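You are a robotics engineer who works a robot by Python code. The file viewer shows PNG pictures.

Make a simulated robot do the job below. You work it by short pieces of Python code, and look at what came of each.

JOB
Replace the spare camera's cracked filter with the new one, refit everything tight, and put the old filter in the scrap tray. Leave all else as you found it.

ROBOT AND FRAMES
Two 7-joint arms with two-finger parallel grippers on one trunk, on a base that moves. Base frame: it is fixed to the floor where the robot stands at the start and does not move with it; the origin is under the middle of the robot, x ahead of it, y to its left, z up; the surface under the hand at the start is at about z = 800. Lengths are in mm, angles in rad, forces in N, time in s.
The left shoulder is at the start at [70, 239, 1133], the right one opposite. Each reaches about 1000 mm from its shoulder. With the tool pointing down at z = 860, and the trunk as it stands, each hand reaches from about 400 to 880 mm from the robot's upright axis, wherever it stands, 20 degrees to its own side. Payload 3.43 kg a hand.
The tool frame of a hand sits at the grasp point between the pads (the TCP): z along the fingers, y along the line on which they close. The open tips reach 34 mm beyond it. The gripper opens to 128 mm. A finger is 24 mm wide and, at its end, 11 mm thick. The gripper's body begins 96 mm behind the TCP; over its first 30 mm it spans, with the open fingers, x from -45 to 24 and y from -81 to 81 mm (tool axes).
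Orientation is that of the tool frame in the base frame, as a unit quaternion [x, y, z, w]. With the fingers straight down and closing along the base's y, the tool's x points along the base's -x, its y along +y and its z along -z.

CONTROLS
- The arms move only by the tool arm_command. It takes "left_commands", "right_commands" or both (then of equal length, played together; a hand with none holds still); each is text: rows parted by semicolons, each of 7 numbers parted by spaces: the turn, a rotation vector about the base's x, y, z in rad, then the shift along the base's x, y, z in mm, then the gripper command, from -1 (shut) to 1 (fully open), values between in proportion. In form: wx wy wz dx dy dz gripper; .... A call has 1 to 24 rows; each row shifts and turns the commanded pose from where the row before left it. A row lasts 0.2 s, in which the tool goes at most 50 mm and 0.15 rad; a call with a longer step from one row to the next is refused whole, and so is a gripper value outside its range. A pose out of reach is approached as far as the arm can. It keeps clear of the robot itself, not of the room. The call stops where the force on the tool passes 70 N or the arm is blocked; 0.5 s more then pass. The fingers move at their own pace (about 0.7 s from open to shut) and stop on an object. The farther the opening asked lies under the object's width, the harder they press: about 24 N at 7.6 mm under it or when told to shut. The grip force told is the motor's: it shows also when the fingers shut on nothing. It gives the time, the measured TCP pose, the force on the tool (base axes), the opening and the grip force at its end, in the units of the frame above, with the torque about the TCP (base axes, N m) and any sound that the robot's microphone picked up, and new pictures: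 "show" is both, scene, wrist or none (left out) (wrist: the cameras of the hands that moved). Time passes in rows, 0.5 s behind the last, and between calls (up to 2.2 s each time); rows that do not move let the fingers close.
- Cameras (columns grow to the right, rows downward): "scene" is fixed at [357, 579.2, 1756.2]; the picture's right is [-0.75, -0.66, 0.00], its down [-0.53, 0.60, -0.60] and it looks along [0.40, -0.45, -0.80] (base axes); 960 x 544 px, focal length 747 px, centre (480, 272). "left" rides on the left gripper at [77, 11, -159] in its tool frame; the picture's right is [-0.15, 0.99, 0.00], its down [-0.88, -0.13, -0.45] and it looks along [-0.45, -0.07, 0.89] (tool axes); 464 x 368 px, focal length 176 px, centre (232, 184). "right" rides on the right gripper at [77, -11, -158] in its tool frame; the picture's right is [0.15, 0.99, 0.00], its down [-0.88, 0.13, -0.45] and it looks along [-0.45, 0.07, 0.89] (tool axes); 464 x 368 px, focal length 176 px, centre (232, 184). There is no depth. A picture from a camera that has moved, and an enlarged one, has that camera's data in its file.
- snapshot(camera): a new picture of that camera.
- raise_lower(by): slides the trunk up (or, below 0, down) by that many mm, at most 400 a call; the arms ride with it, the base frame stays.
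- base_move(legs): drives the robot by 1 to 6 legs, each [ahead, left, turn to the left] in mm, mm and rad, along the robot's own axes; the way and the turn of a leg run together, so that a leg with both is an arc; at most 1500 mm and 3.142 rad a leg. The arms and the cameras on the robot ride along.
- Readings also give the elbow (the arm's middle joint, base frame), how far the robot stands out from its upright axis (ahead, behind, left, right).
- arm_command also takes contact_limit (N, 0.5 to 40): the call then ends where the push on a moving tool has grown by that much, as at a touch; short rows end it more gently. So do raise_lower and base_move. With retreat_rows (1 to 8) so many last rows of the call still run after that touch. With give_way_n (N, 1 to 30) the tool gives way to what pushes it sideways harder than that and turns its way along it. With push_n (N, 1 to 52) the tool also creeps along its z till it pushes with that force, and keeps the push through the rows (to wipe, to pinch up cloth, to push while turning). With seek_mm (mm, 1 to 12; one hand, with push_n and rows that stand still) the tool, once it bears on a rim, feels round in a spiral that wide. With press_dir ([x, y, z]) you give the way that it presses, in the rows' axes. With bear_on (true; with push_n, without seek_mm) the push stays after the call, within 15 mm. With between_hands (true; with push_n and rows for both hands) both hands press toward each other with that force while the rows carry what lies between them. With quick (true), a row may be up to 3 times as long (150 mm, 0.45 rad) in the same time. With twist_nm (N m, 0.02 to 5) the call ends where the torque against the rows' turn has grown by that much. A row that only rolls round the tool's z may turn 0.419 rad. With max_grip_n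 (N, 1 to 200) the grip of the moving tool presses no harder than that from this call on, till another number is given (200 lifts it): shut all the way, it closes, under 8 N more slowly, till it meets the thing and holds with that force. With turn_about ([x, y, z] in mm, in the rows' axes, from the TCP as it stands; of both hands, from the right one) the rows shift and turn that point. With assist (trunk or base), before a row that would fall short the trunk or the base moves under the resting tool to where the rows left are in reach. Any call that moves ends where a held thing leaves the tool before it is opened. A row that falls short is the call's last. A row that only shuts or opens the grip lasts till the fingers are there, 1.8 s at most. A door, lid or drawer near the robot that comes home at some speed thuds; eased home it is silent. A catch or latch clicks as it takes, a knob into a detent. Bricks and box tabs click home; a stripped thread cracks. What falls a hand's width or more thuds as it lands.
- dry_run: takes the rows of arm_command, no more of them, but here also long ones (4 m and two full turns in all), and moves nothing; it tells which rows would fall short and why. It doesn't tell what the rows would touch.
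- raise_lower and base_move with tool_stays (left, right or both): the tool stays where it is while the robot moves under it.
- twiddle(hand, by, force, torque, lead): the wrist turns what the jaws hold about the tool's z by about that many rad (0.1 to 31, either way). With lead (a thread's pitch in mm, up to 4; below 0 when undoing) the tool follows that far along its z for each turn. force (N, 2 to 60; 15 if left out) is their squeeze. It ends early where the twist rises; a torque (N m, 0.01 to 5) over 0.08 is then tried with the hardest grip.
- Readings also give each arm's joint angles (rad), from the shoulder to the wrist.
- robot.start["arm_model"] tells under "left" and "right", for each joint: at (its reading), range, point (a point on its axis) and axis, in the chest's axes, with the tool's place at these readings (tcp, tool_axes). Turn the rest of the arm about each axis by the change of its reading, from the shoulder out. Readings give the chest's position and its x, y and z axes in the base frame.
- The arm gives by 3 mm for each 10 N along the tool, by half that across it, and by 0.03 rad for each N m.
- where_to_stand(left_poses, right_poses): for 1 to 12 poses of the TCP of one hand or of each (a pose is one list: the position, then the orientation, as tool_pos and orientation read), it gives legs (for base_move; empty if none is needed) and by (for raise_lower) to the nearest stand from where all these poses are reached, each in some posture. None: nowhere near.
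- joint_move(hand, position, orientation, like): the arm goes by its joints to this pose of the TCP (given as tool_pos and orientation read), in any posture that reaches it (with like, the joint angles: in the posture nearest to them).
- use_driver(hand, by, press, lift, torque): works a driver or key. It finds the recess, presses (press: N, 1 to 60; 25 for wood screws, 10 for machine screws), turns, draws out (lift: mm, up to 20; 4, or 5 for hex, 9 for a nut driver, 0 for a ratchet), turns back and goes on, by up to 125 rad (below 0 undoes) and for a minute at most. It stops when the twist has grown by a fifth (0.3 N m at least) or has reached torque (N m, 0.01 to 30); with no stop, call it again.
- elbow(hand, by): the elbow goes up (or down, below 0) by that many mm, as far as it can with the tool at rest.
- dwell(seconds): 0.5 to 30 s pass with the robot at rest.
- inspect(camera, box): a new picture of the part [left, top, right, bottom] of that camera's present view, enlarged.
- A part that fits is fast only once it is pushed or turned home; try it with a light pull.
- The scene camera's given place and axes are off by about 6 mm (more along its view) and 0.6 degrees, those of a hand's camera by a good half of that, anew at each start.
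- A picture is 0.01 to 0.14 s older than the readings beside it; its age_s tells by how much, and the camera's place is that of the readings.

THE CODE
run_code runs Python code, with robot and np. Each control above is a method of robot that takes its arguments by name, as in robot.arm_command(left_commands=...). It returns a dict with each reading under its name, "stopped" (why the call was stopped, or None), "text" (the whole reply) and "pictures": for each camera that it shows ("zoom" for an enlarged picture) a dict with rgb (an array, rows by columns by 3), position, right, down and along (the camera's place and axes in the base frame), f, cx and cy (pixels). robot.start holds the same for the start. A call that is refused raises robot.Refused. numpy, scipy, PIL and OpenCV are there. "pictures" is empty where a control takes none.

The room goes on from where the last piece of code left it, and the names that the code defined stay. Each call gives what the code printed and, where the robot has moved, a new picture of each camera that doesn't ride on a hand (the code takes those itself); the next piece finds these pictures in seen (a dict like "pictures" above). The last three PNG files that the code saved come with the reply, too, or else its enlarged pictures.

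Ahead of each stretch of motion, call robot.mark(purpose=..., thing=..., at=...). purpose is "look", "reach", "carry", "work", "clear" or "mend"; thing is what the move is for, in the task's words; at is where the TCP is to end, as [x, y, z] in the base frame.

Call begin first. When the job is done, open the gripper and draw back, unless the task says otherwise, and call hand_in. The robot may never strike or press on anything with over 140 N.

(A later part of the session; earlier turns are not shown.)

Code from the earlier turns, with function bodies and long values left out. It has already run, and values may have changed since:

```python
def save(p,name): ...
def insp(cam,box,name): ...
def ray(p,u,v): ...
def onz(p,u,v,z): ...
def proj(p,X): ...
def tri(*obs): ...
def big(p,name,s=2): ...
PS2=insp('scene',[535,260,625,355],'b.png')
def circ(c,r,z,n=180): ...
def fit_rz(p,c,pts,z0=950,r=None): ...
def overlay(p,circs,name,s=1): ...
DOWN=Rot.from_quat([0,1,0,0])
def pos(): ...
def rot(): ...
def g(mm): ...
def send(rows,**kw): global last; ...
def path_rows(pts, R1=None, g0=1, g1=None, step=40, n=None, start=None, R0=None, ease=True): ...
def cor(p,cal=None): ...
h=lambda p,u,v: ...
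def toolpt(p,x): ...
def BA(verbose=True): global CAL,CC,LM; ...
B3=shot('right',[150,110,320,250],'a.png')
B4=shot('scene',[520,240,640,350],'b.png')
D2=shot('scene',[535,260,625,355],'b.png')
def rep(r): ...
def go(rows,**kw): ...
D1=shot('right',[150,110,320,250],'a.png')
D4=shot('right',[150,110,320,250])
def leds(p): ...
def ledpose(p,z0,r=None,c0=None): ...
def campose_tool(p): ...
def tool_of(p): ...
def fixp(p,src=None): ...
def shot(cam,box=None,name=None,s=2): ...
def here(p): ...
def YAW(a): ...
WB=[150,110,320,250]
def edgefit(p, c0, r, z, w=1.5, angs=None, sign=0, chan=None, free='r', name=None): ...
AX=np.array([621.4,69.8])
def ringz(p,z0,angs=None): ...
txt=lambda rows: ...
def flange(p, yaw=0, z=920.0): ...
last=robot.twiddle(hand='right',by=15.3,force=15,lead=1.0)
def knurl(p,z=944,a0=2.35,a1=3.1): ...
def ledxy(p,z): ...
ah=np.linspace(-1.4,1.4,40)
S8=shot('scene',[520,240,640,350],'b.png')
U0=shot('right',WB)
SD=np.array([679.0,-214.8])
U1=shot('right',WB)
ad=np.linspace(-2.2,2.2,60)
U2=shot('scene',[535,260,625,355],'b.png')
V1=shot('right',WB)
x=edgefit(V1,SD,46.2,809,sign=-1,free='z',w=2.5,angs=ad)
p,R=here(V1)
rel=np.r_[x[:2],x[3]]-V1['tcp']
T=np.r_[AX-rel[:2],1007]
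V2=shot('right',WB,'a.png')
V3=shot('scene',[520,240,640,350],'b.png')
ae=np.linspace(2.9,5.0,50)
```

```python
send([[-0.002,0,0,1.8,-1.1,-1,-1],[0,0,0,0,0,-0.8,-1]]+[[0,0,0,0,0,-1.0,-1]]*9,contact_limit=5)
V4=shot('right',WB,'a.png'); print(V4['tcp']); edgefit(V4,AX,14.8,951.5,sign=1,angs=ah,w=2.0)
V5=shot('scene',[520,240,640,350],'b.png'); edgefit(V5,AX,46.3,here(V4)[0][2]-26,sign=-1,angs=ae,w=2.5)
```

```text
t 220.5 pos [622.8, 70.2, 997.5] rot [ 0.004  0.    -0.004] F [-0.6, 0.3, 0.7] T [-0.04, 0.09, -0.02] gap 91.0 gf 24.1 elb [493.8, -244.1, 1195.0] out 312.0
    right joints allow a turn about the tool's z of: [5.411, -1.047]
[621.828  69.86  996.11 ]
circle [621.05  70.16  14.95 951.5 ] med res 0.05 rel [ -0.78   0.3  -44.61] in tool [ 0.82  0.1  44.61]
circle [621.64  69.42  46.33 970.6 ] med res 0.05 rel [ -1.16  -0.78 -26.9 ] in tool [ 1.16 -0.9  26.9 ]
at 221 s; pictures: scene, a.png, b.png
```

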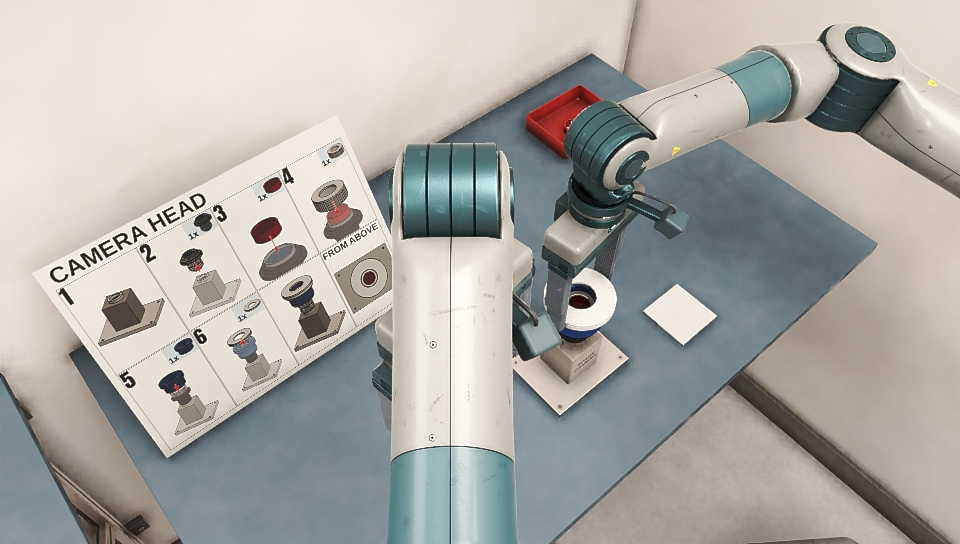

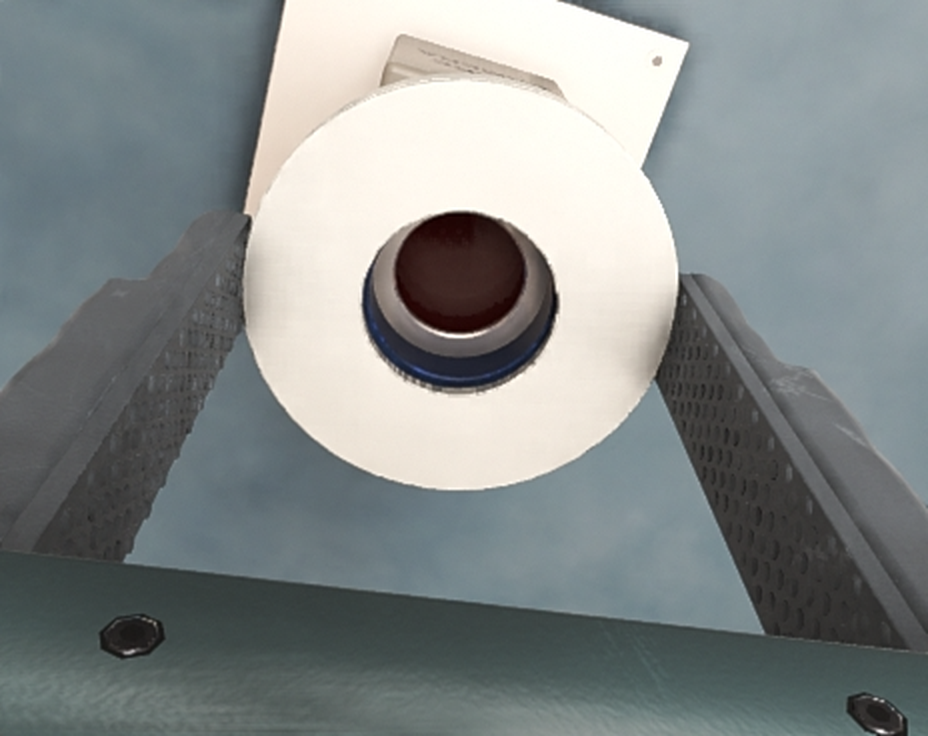

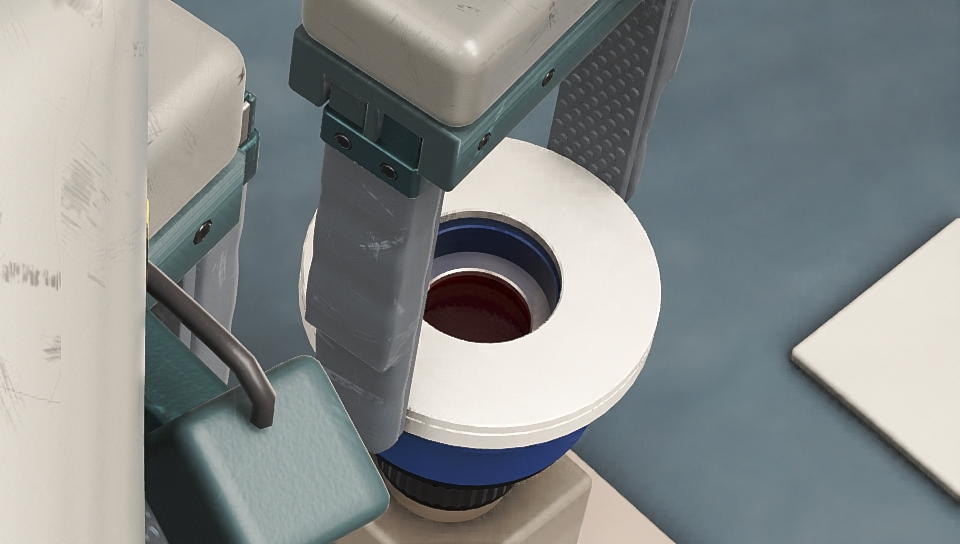

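```python
robot.mark(purpose='work',thing="the white diffuser: press it home",at=[*AX,995.5])
send([[0,0,0,-0.4,0,-1.0,-1]]+[[0,0,0,0,0,-1.0,-1]]*8,contact_limit=18)
V6=shot('right',WB,'a.png')
V7=shot('scene',[520,240,640,350],'b.png'); edgefit(V7,AX,46.3,970.3,sign=-1,angs=ae,w=2)
```

```text
t 222.9 pos [622.6, 70.7, 992.7] rot [0.008 0.    0.006] F [-1.2, -0.4, 13.9] T [0.02, 0.09, 0.16] gap 90.9 gf 24.0 elb [497.4, -248.2, 1193.9] out 313.0
    right joints allow a turn about the tool's z of: [5.411, -1.047] | heard: snap
circle [620.96  70.07  46.26 970.3 ] med res 0.05 rel [ -1.64  -0.63 -22.4 ] in tool [ 1.64 -0.79 22.39]
at 223 s; pictures: scene, a.png, b.png
```

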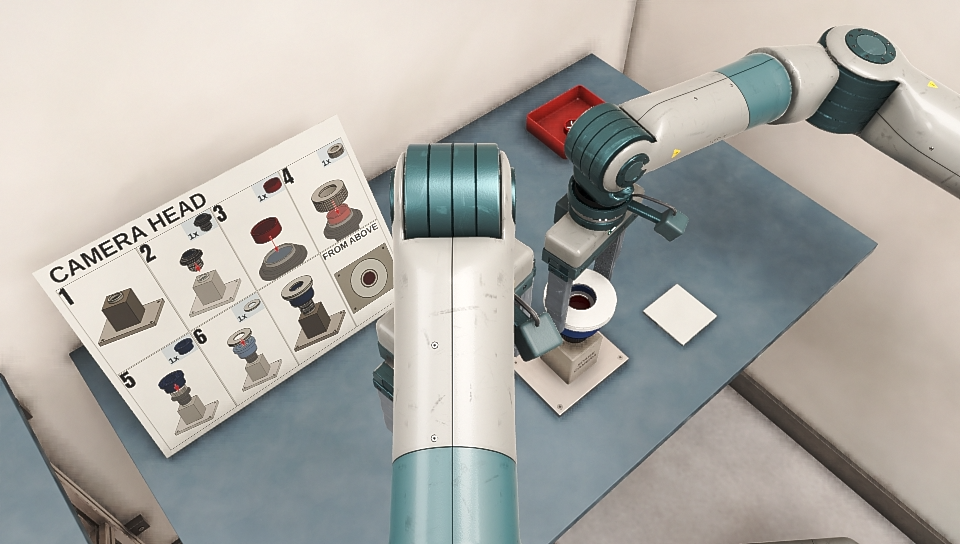

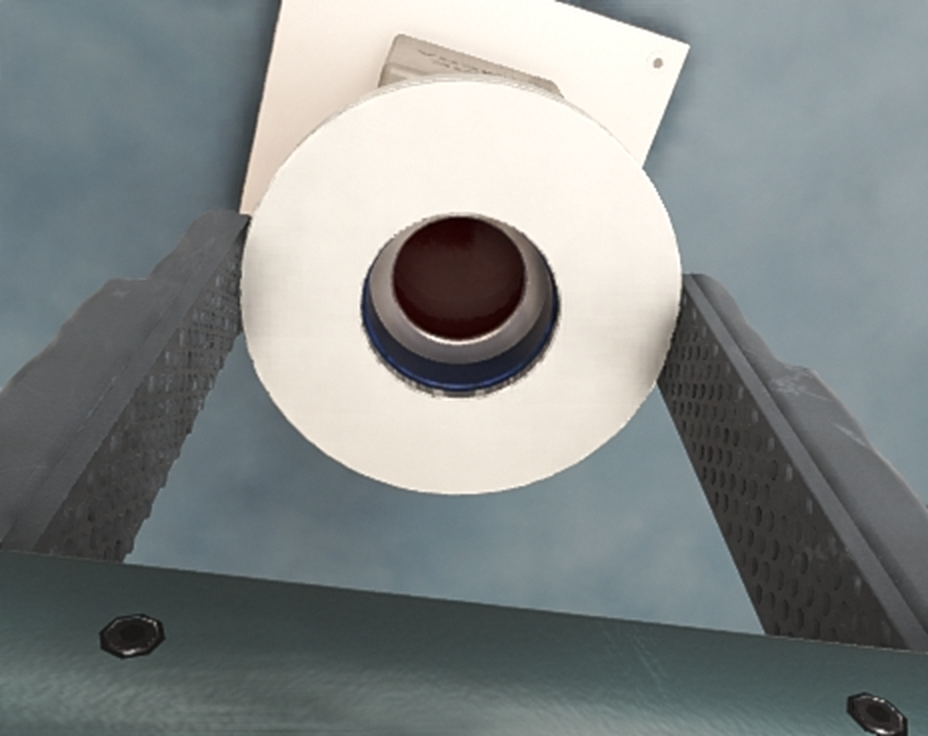

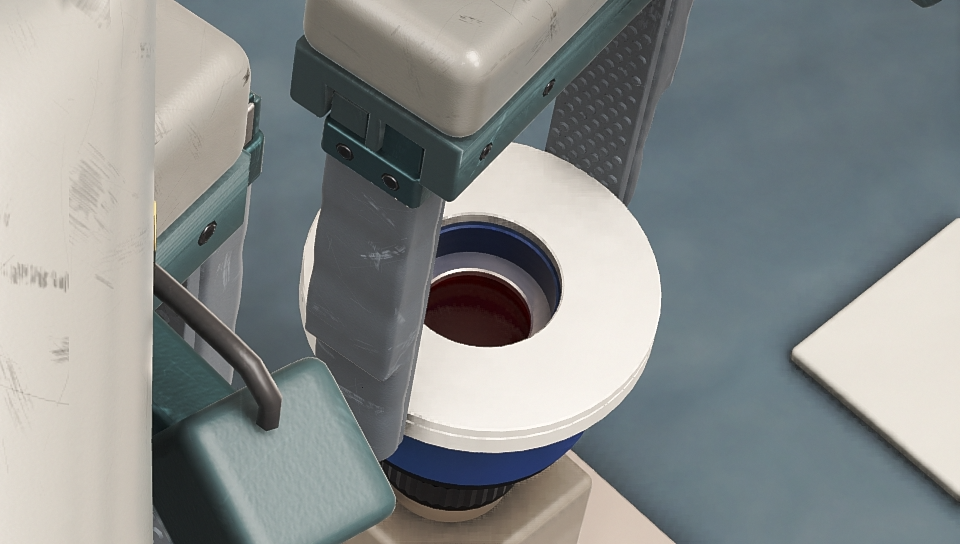

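```python
robot.mark(purpose='work',thing="the white diffuser: check with a light pull",at=[*AX,995])
send([[0,0,0,0,0,3,-1],[0,0,0,0,0,2.5,-1],[0,0,0,0,0,1.7,-1],[0,0,0,0,0,1.0,-1]]+[[0,0,0,0,0,0,-1]]*2)
V8=shot('scene',[520,240,640,350],'b.png'); edgefit(V8,AX,46.3,970.3,sign=-1,angs=ae,w=2)
```

```text
t 224.1 pos [622.7, 70.6, 992.4] rot [0.008 0.002 0.004] F [-1.6, 2.7, -5.0] T [0.15, -0.04, 0.13] gap 90.7 gf 23.3 elb [494.2, -245.7, 1193.5] out 313.0
    right_mean force: [-1.34, 2.5, -4.31] | right joints allow a turn about the tool's z of: [5.411, -1.047]
circle [620.88  69.92  46.15 970.3 ] med res 0.04 rel [ -1.82  -0.68 -22.1 ] in tool [ 1.77 -0.85 22.1 ]
at 224 s; pictures: scene, b.png
```

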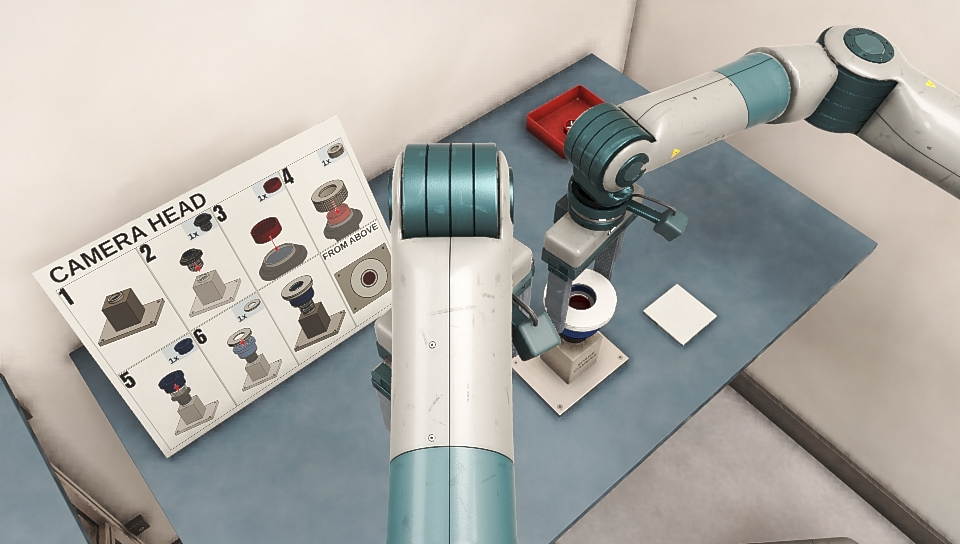

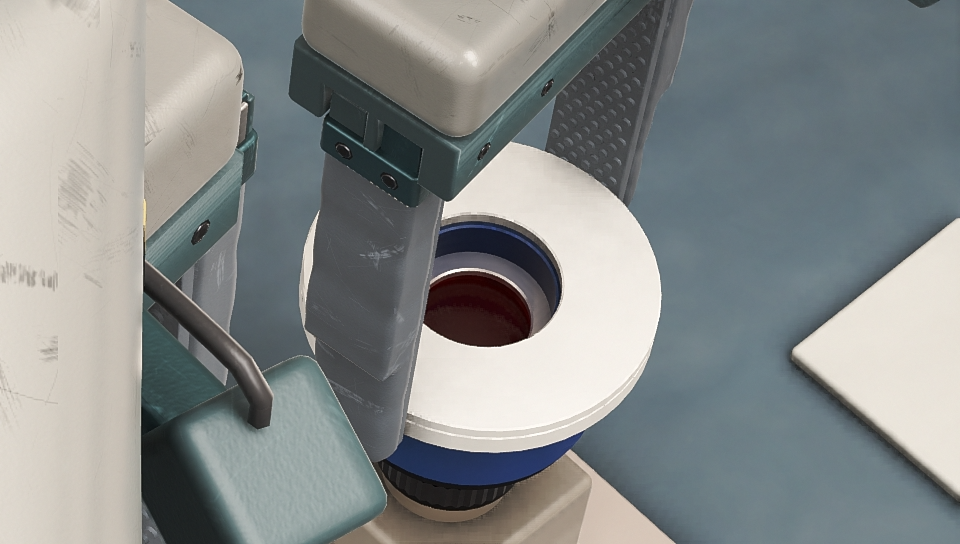

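```python
robot.mark(purpose='clear',thing="the spare camera",at=[570,-60,1115])
go([[0,0,0,0,0.5,-1.5,1],[0,0,0,0,0,0,1]])
p=pos()
go(path_rows([[p[0],p[1],1085],[570,-60,1115]],None,g0=1,step=38))
Z1=shot('scene',[535,260,625,355],'a.png')
Z2=shot('scene',[515,75,635,165],'b.png')
Z3=shot('left',[85,140,160,200],'c.png')
af=np.linspace(-3.0,0.8,70)
edgefit(PS2,AX,46.3,970.3,sign=-1,angs=af,w=2) if 'tcp' in PS2 else edgefit({**PS2,'tcp':pos(),'q':Z1['q']},AX,46.3,970.3,sign=-1,angs=af,w=2)
edgefit(Z1,AX,46.3,970.3,sign=-1,angs=af,w=2)
```

```text
t 224.9 pos [622.9, 70.9, 992.6] rot [ 0.    -0.004  0.002] F [0.4, 0.2, -0.2] T [0.0, -0.01, -0.03] gap 127.8 gf 0.0 elb [494.8, -244.5, 1193.4] out 312.0
    right joints allow a turn about the tool's z of: [5.411, -1.047]
t 227.2 pos [569.9, -58.5, 1113.5] rot [ 0.002 -0.008  0.002] F [0.8, 0.6, 0.6] T [0.0, 0.0, 0.0] gap 127.8 gf 0.1 elb [454.8, -370.2, 1269.4] out 439.0
    right joints allow a turn about the tool's z of: [5.411, -1.222]
circle [621.26  70.09  46.54 970.3 ] med res 0.04 rel [  51.36  128.59 -143.2 ] in tool [-50.46 128.21 143.86]
circle [621.18  70.25  46.57 970.3 ] med res 0.05 rel [  51.28  128.75 -143.2 ] in tool [-50.39 128.36 143.86]
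at 227 s; pictures: scene, a.png, b.png, c.png
```

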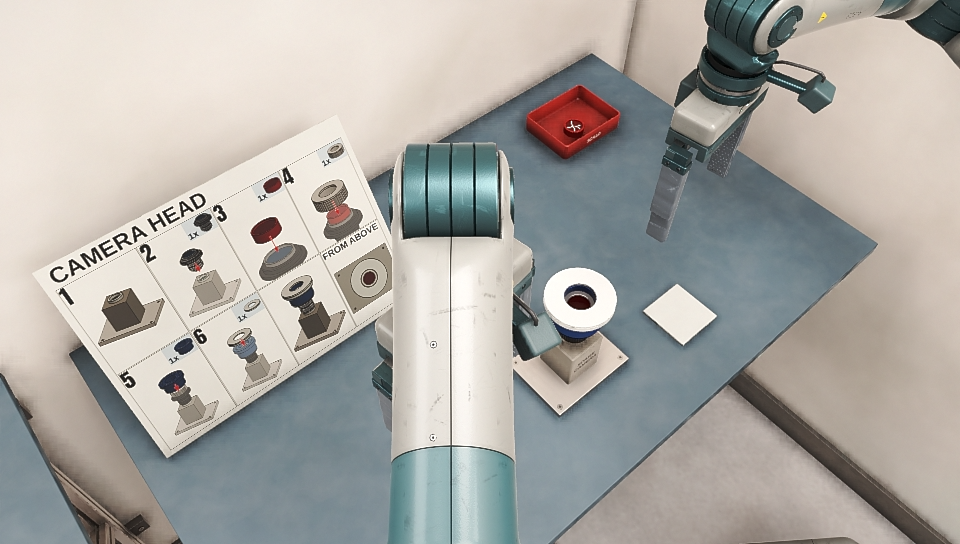

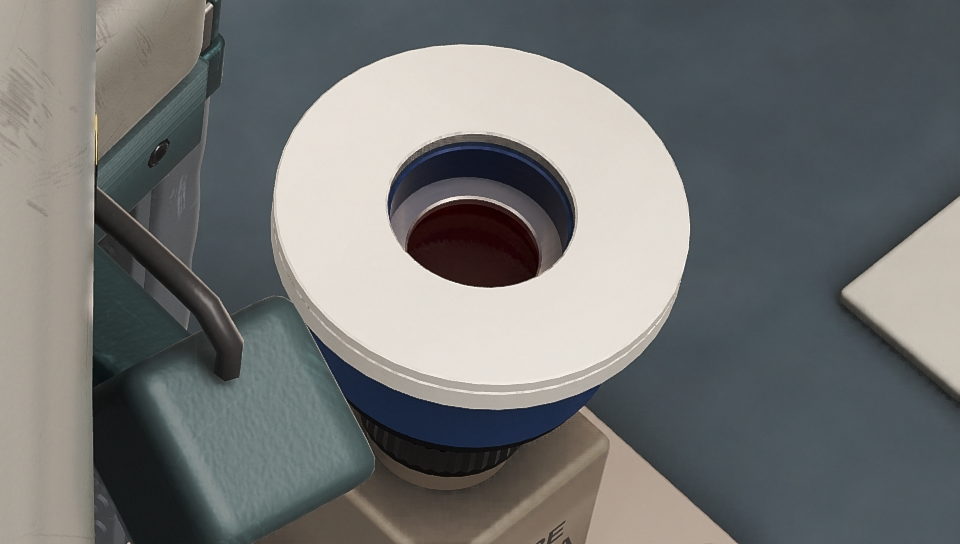

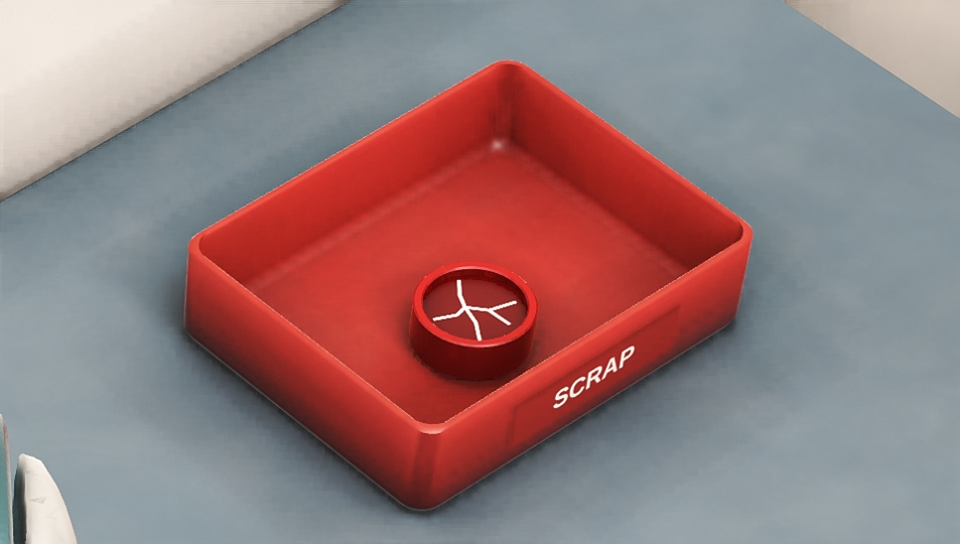

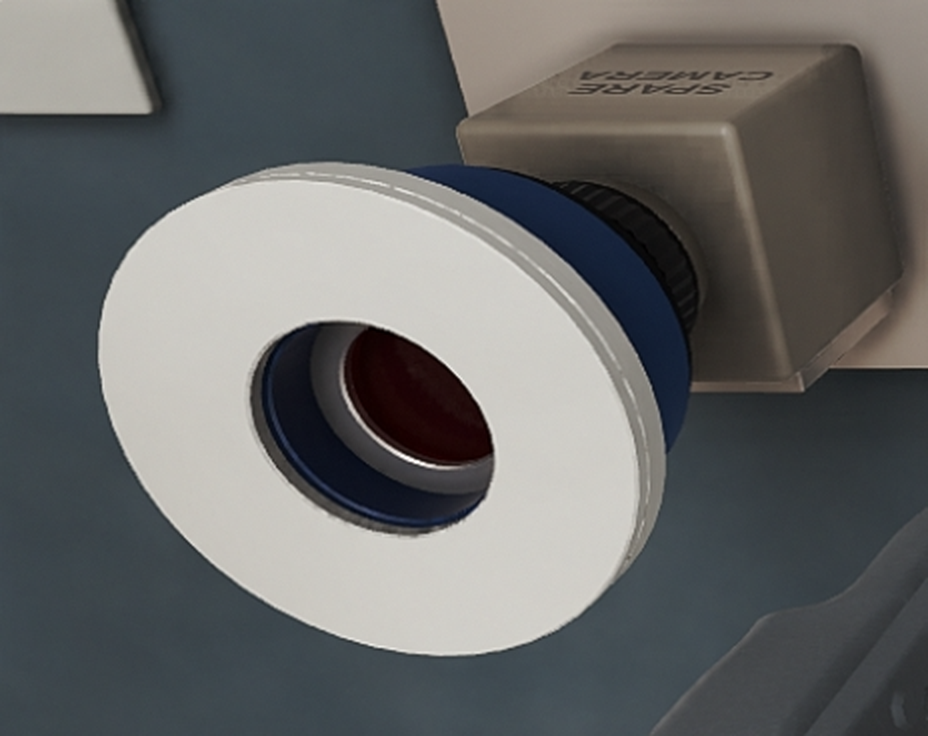

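Request:
hand_in()

```text
Handed in.
```

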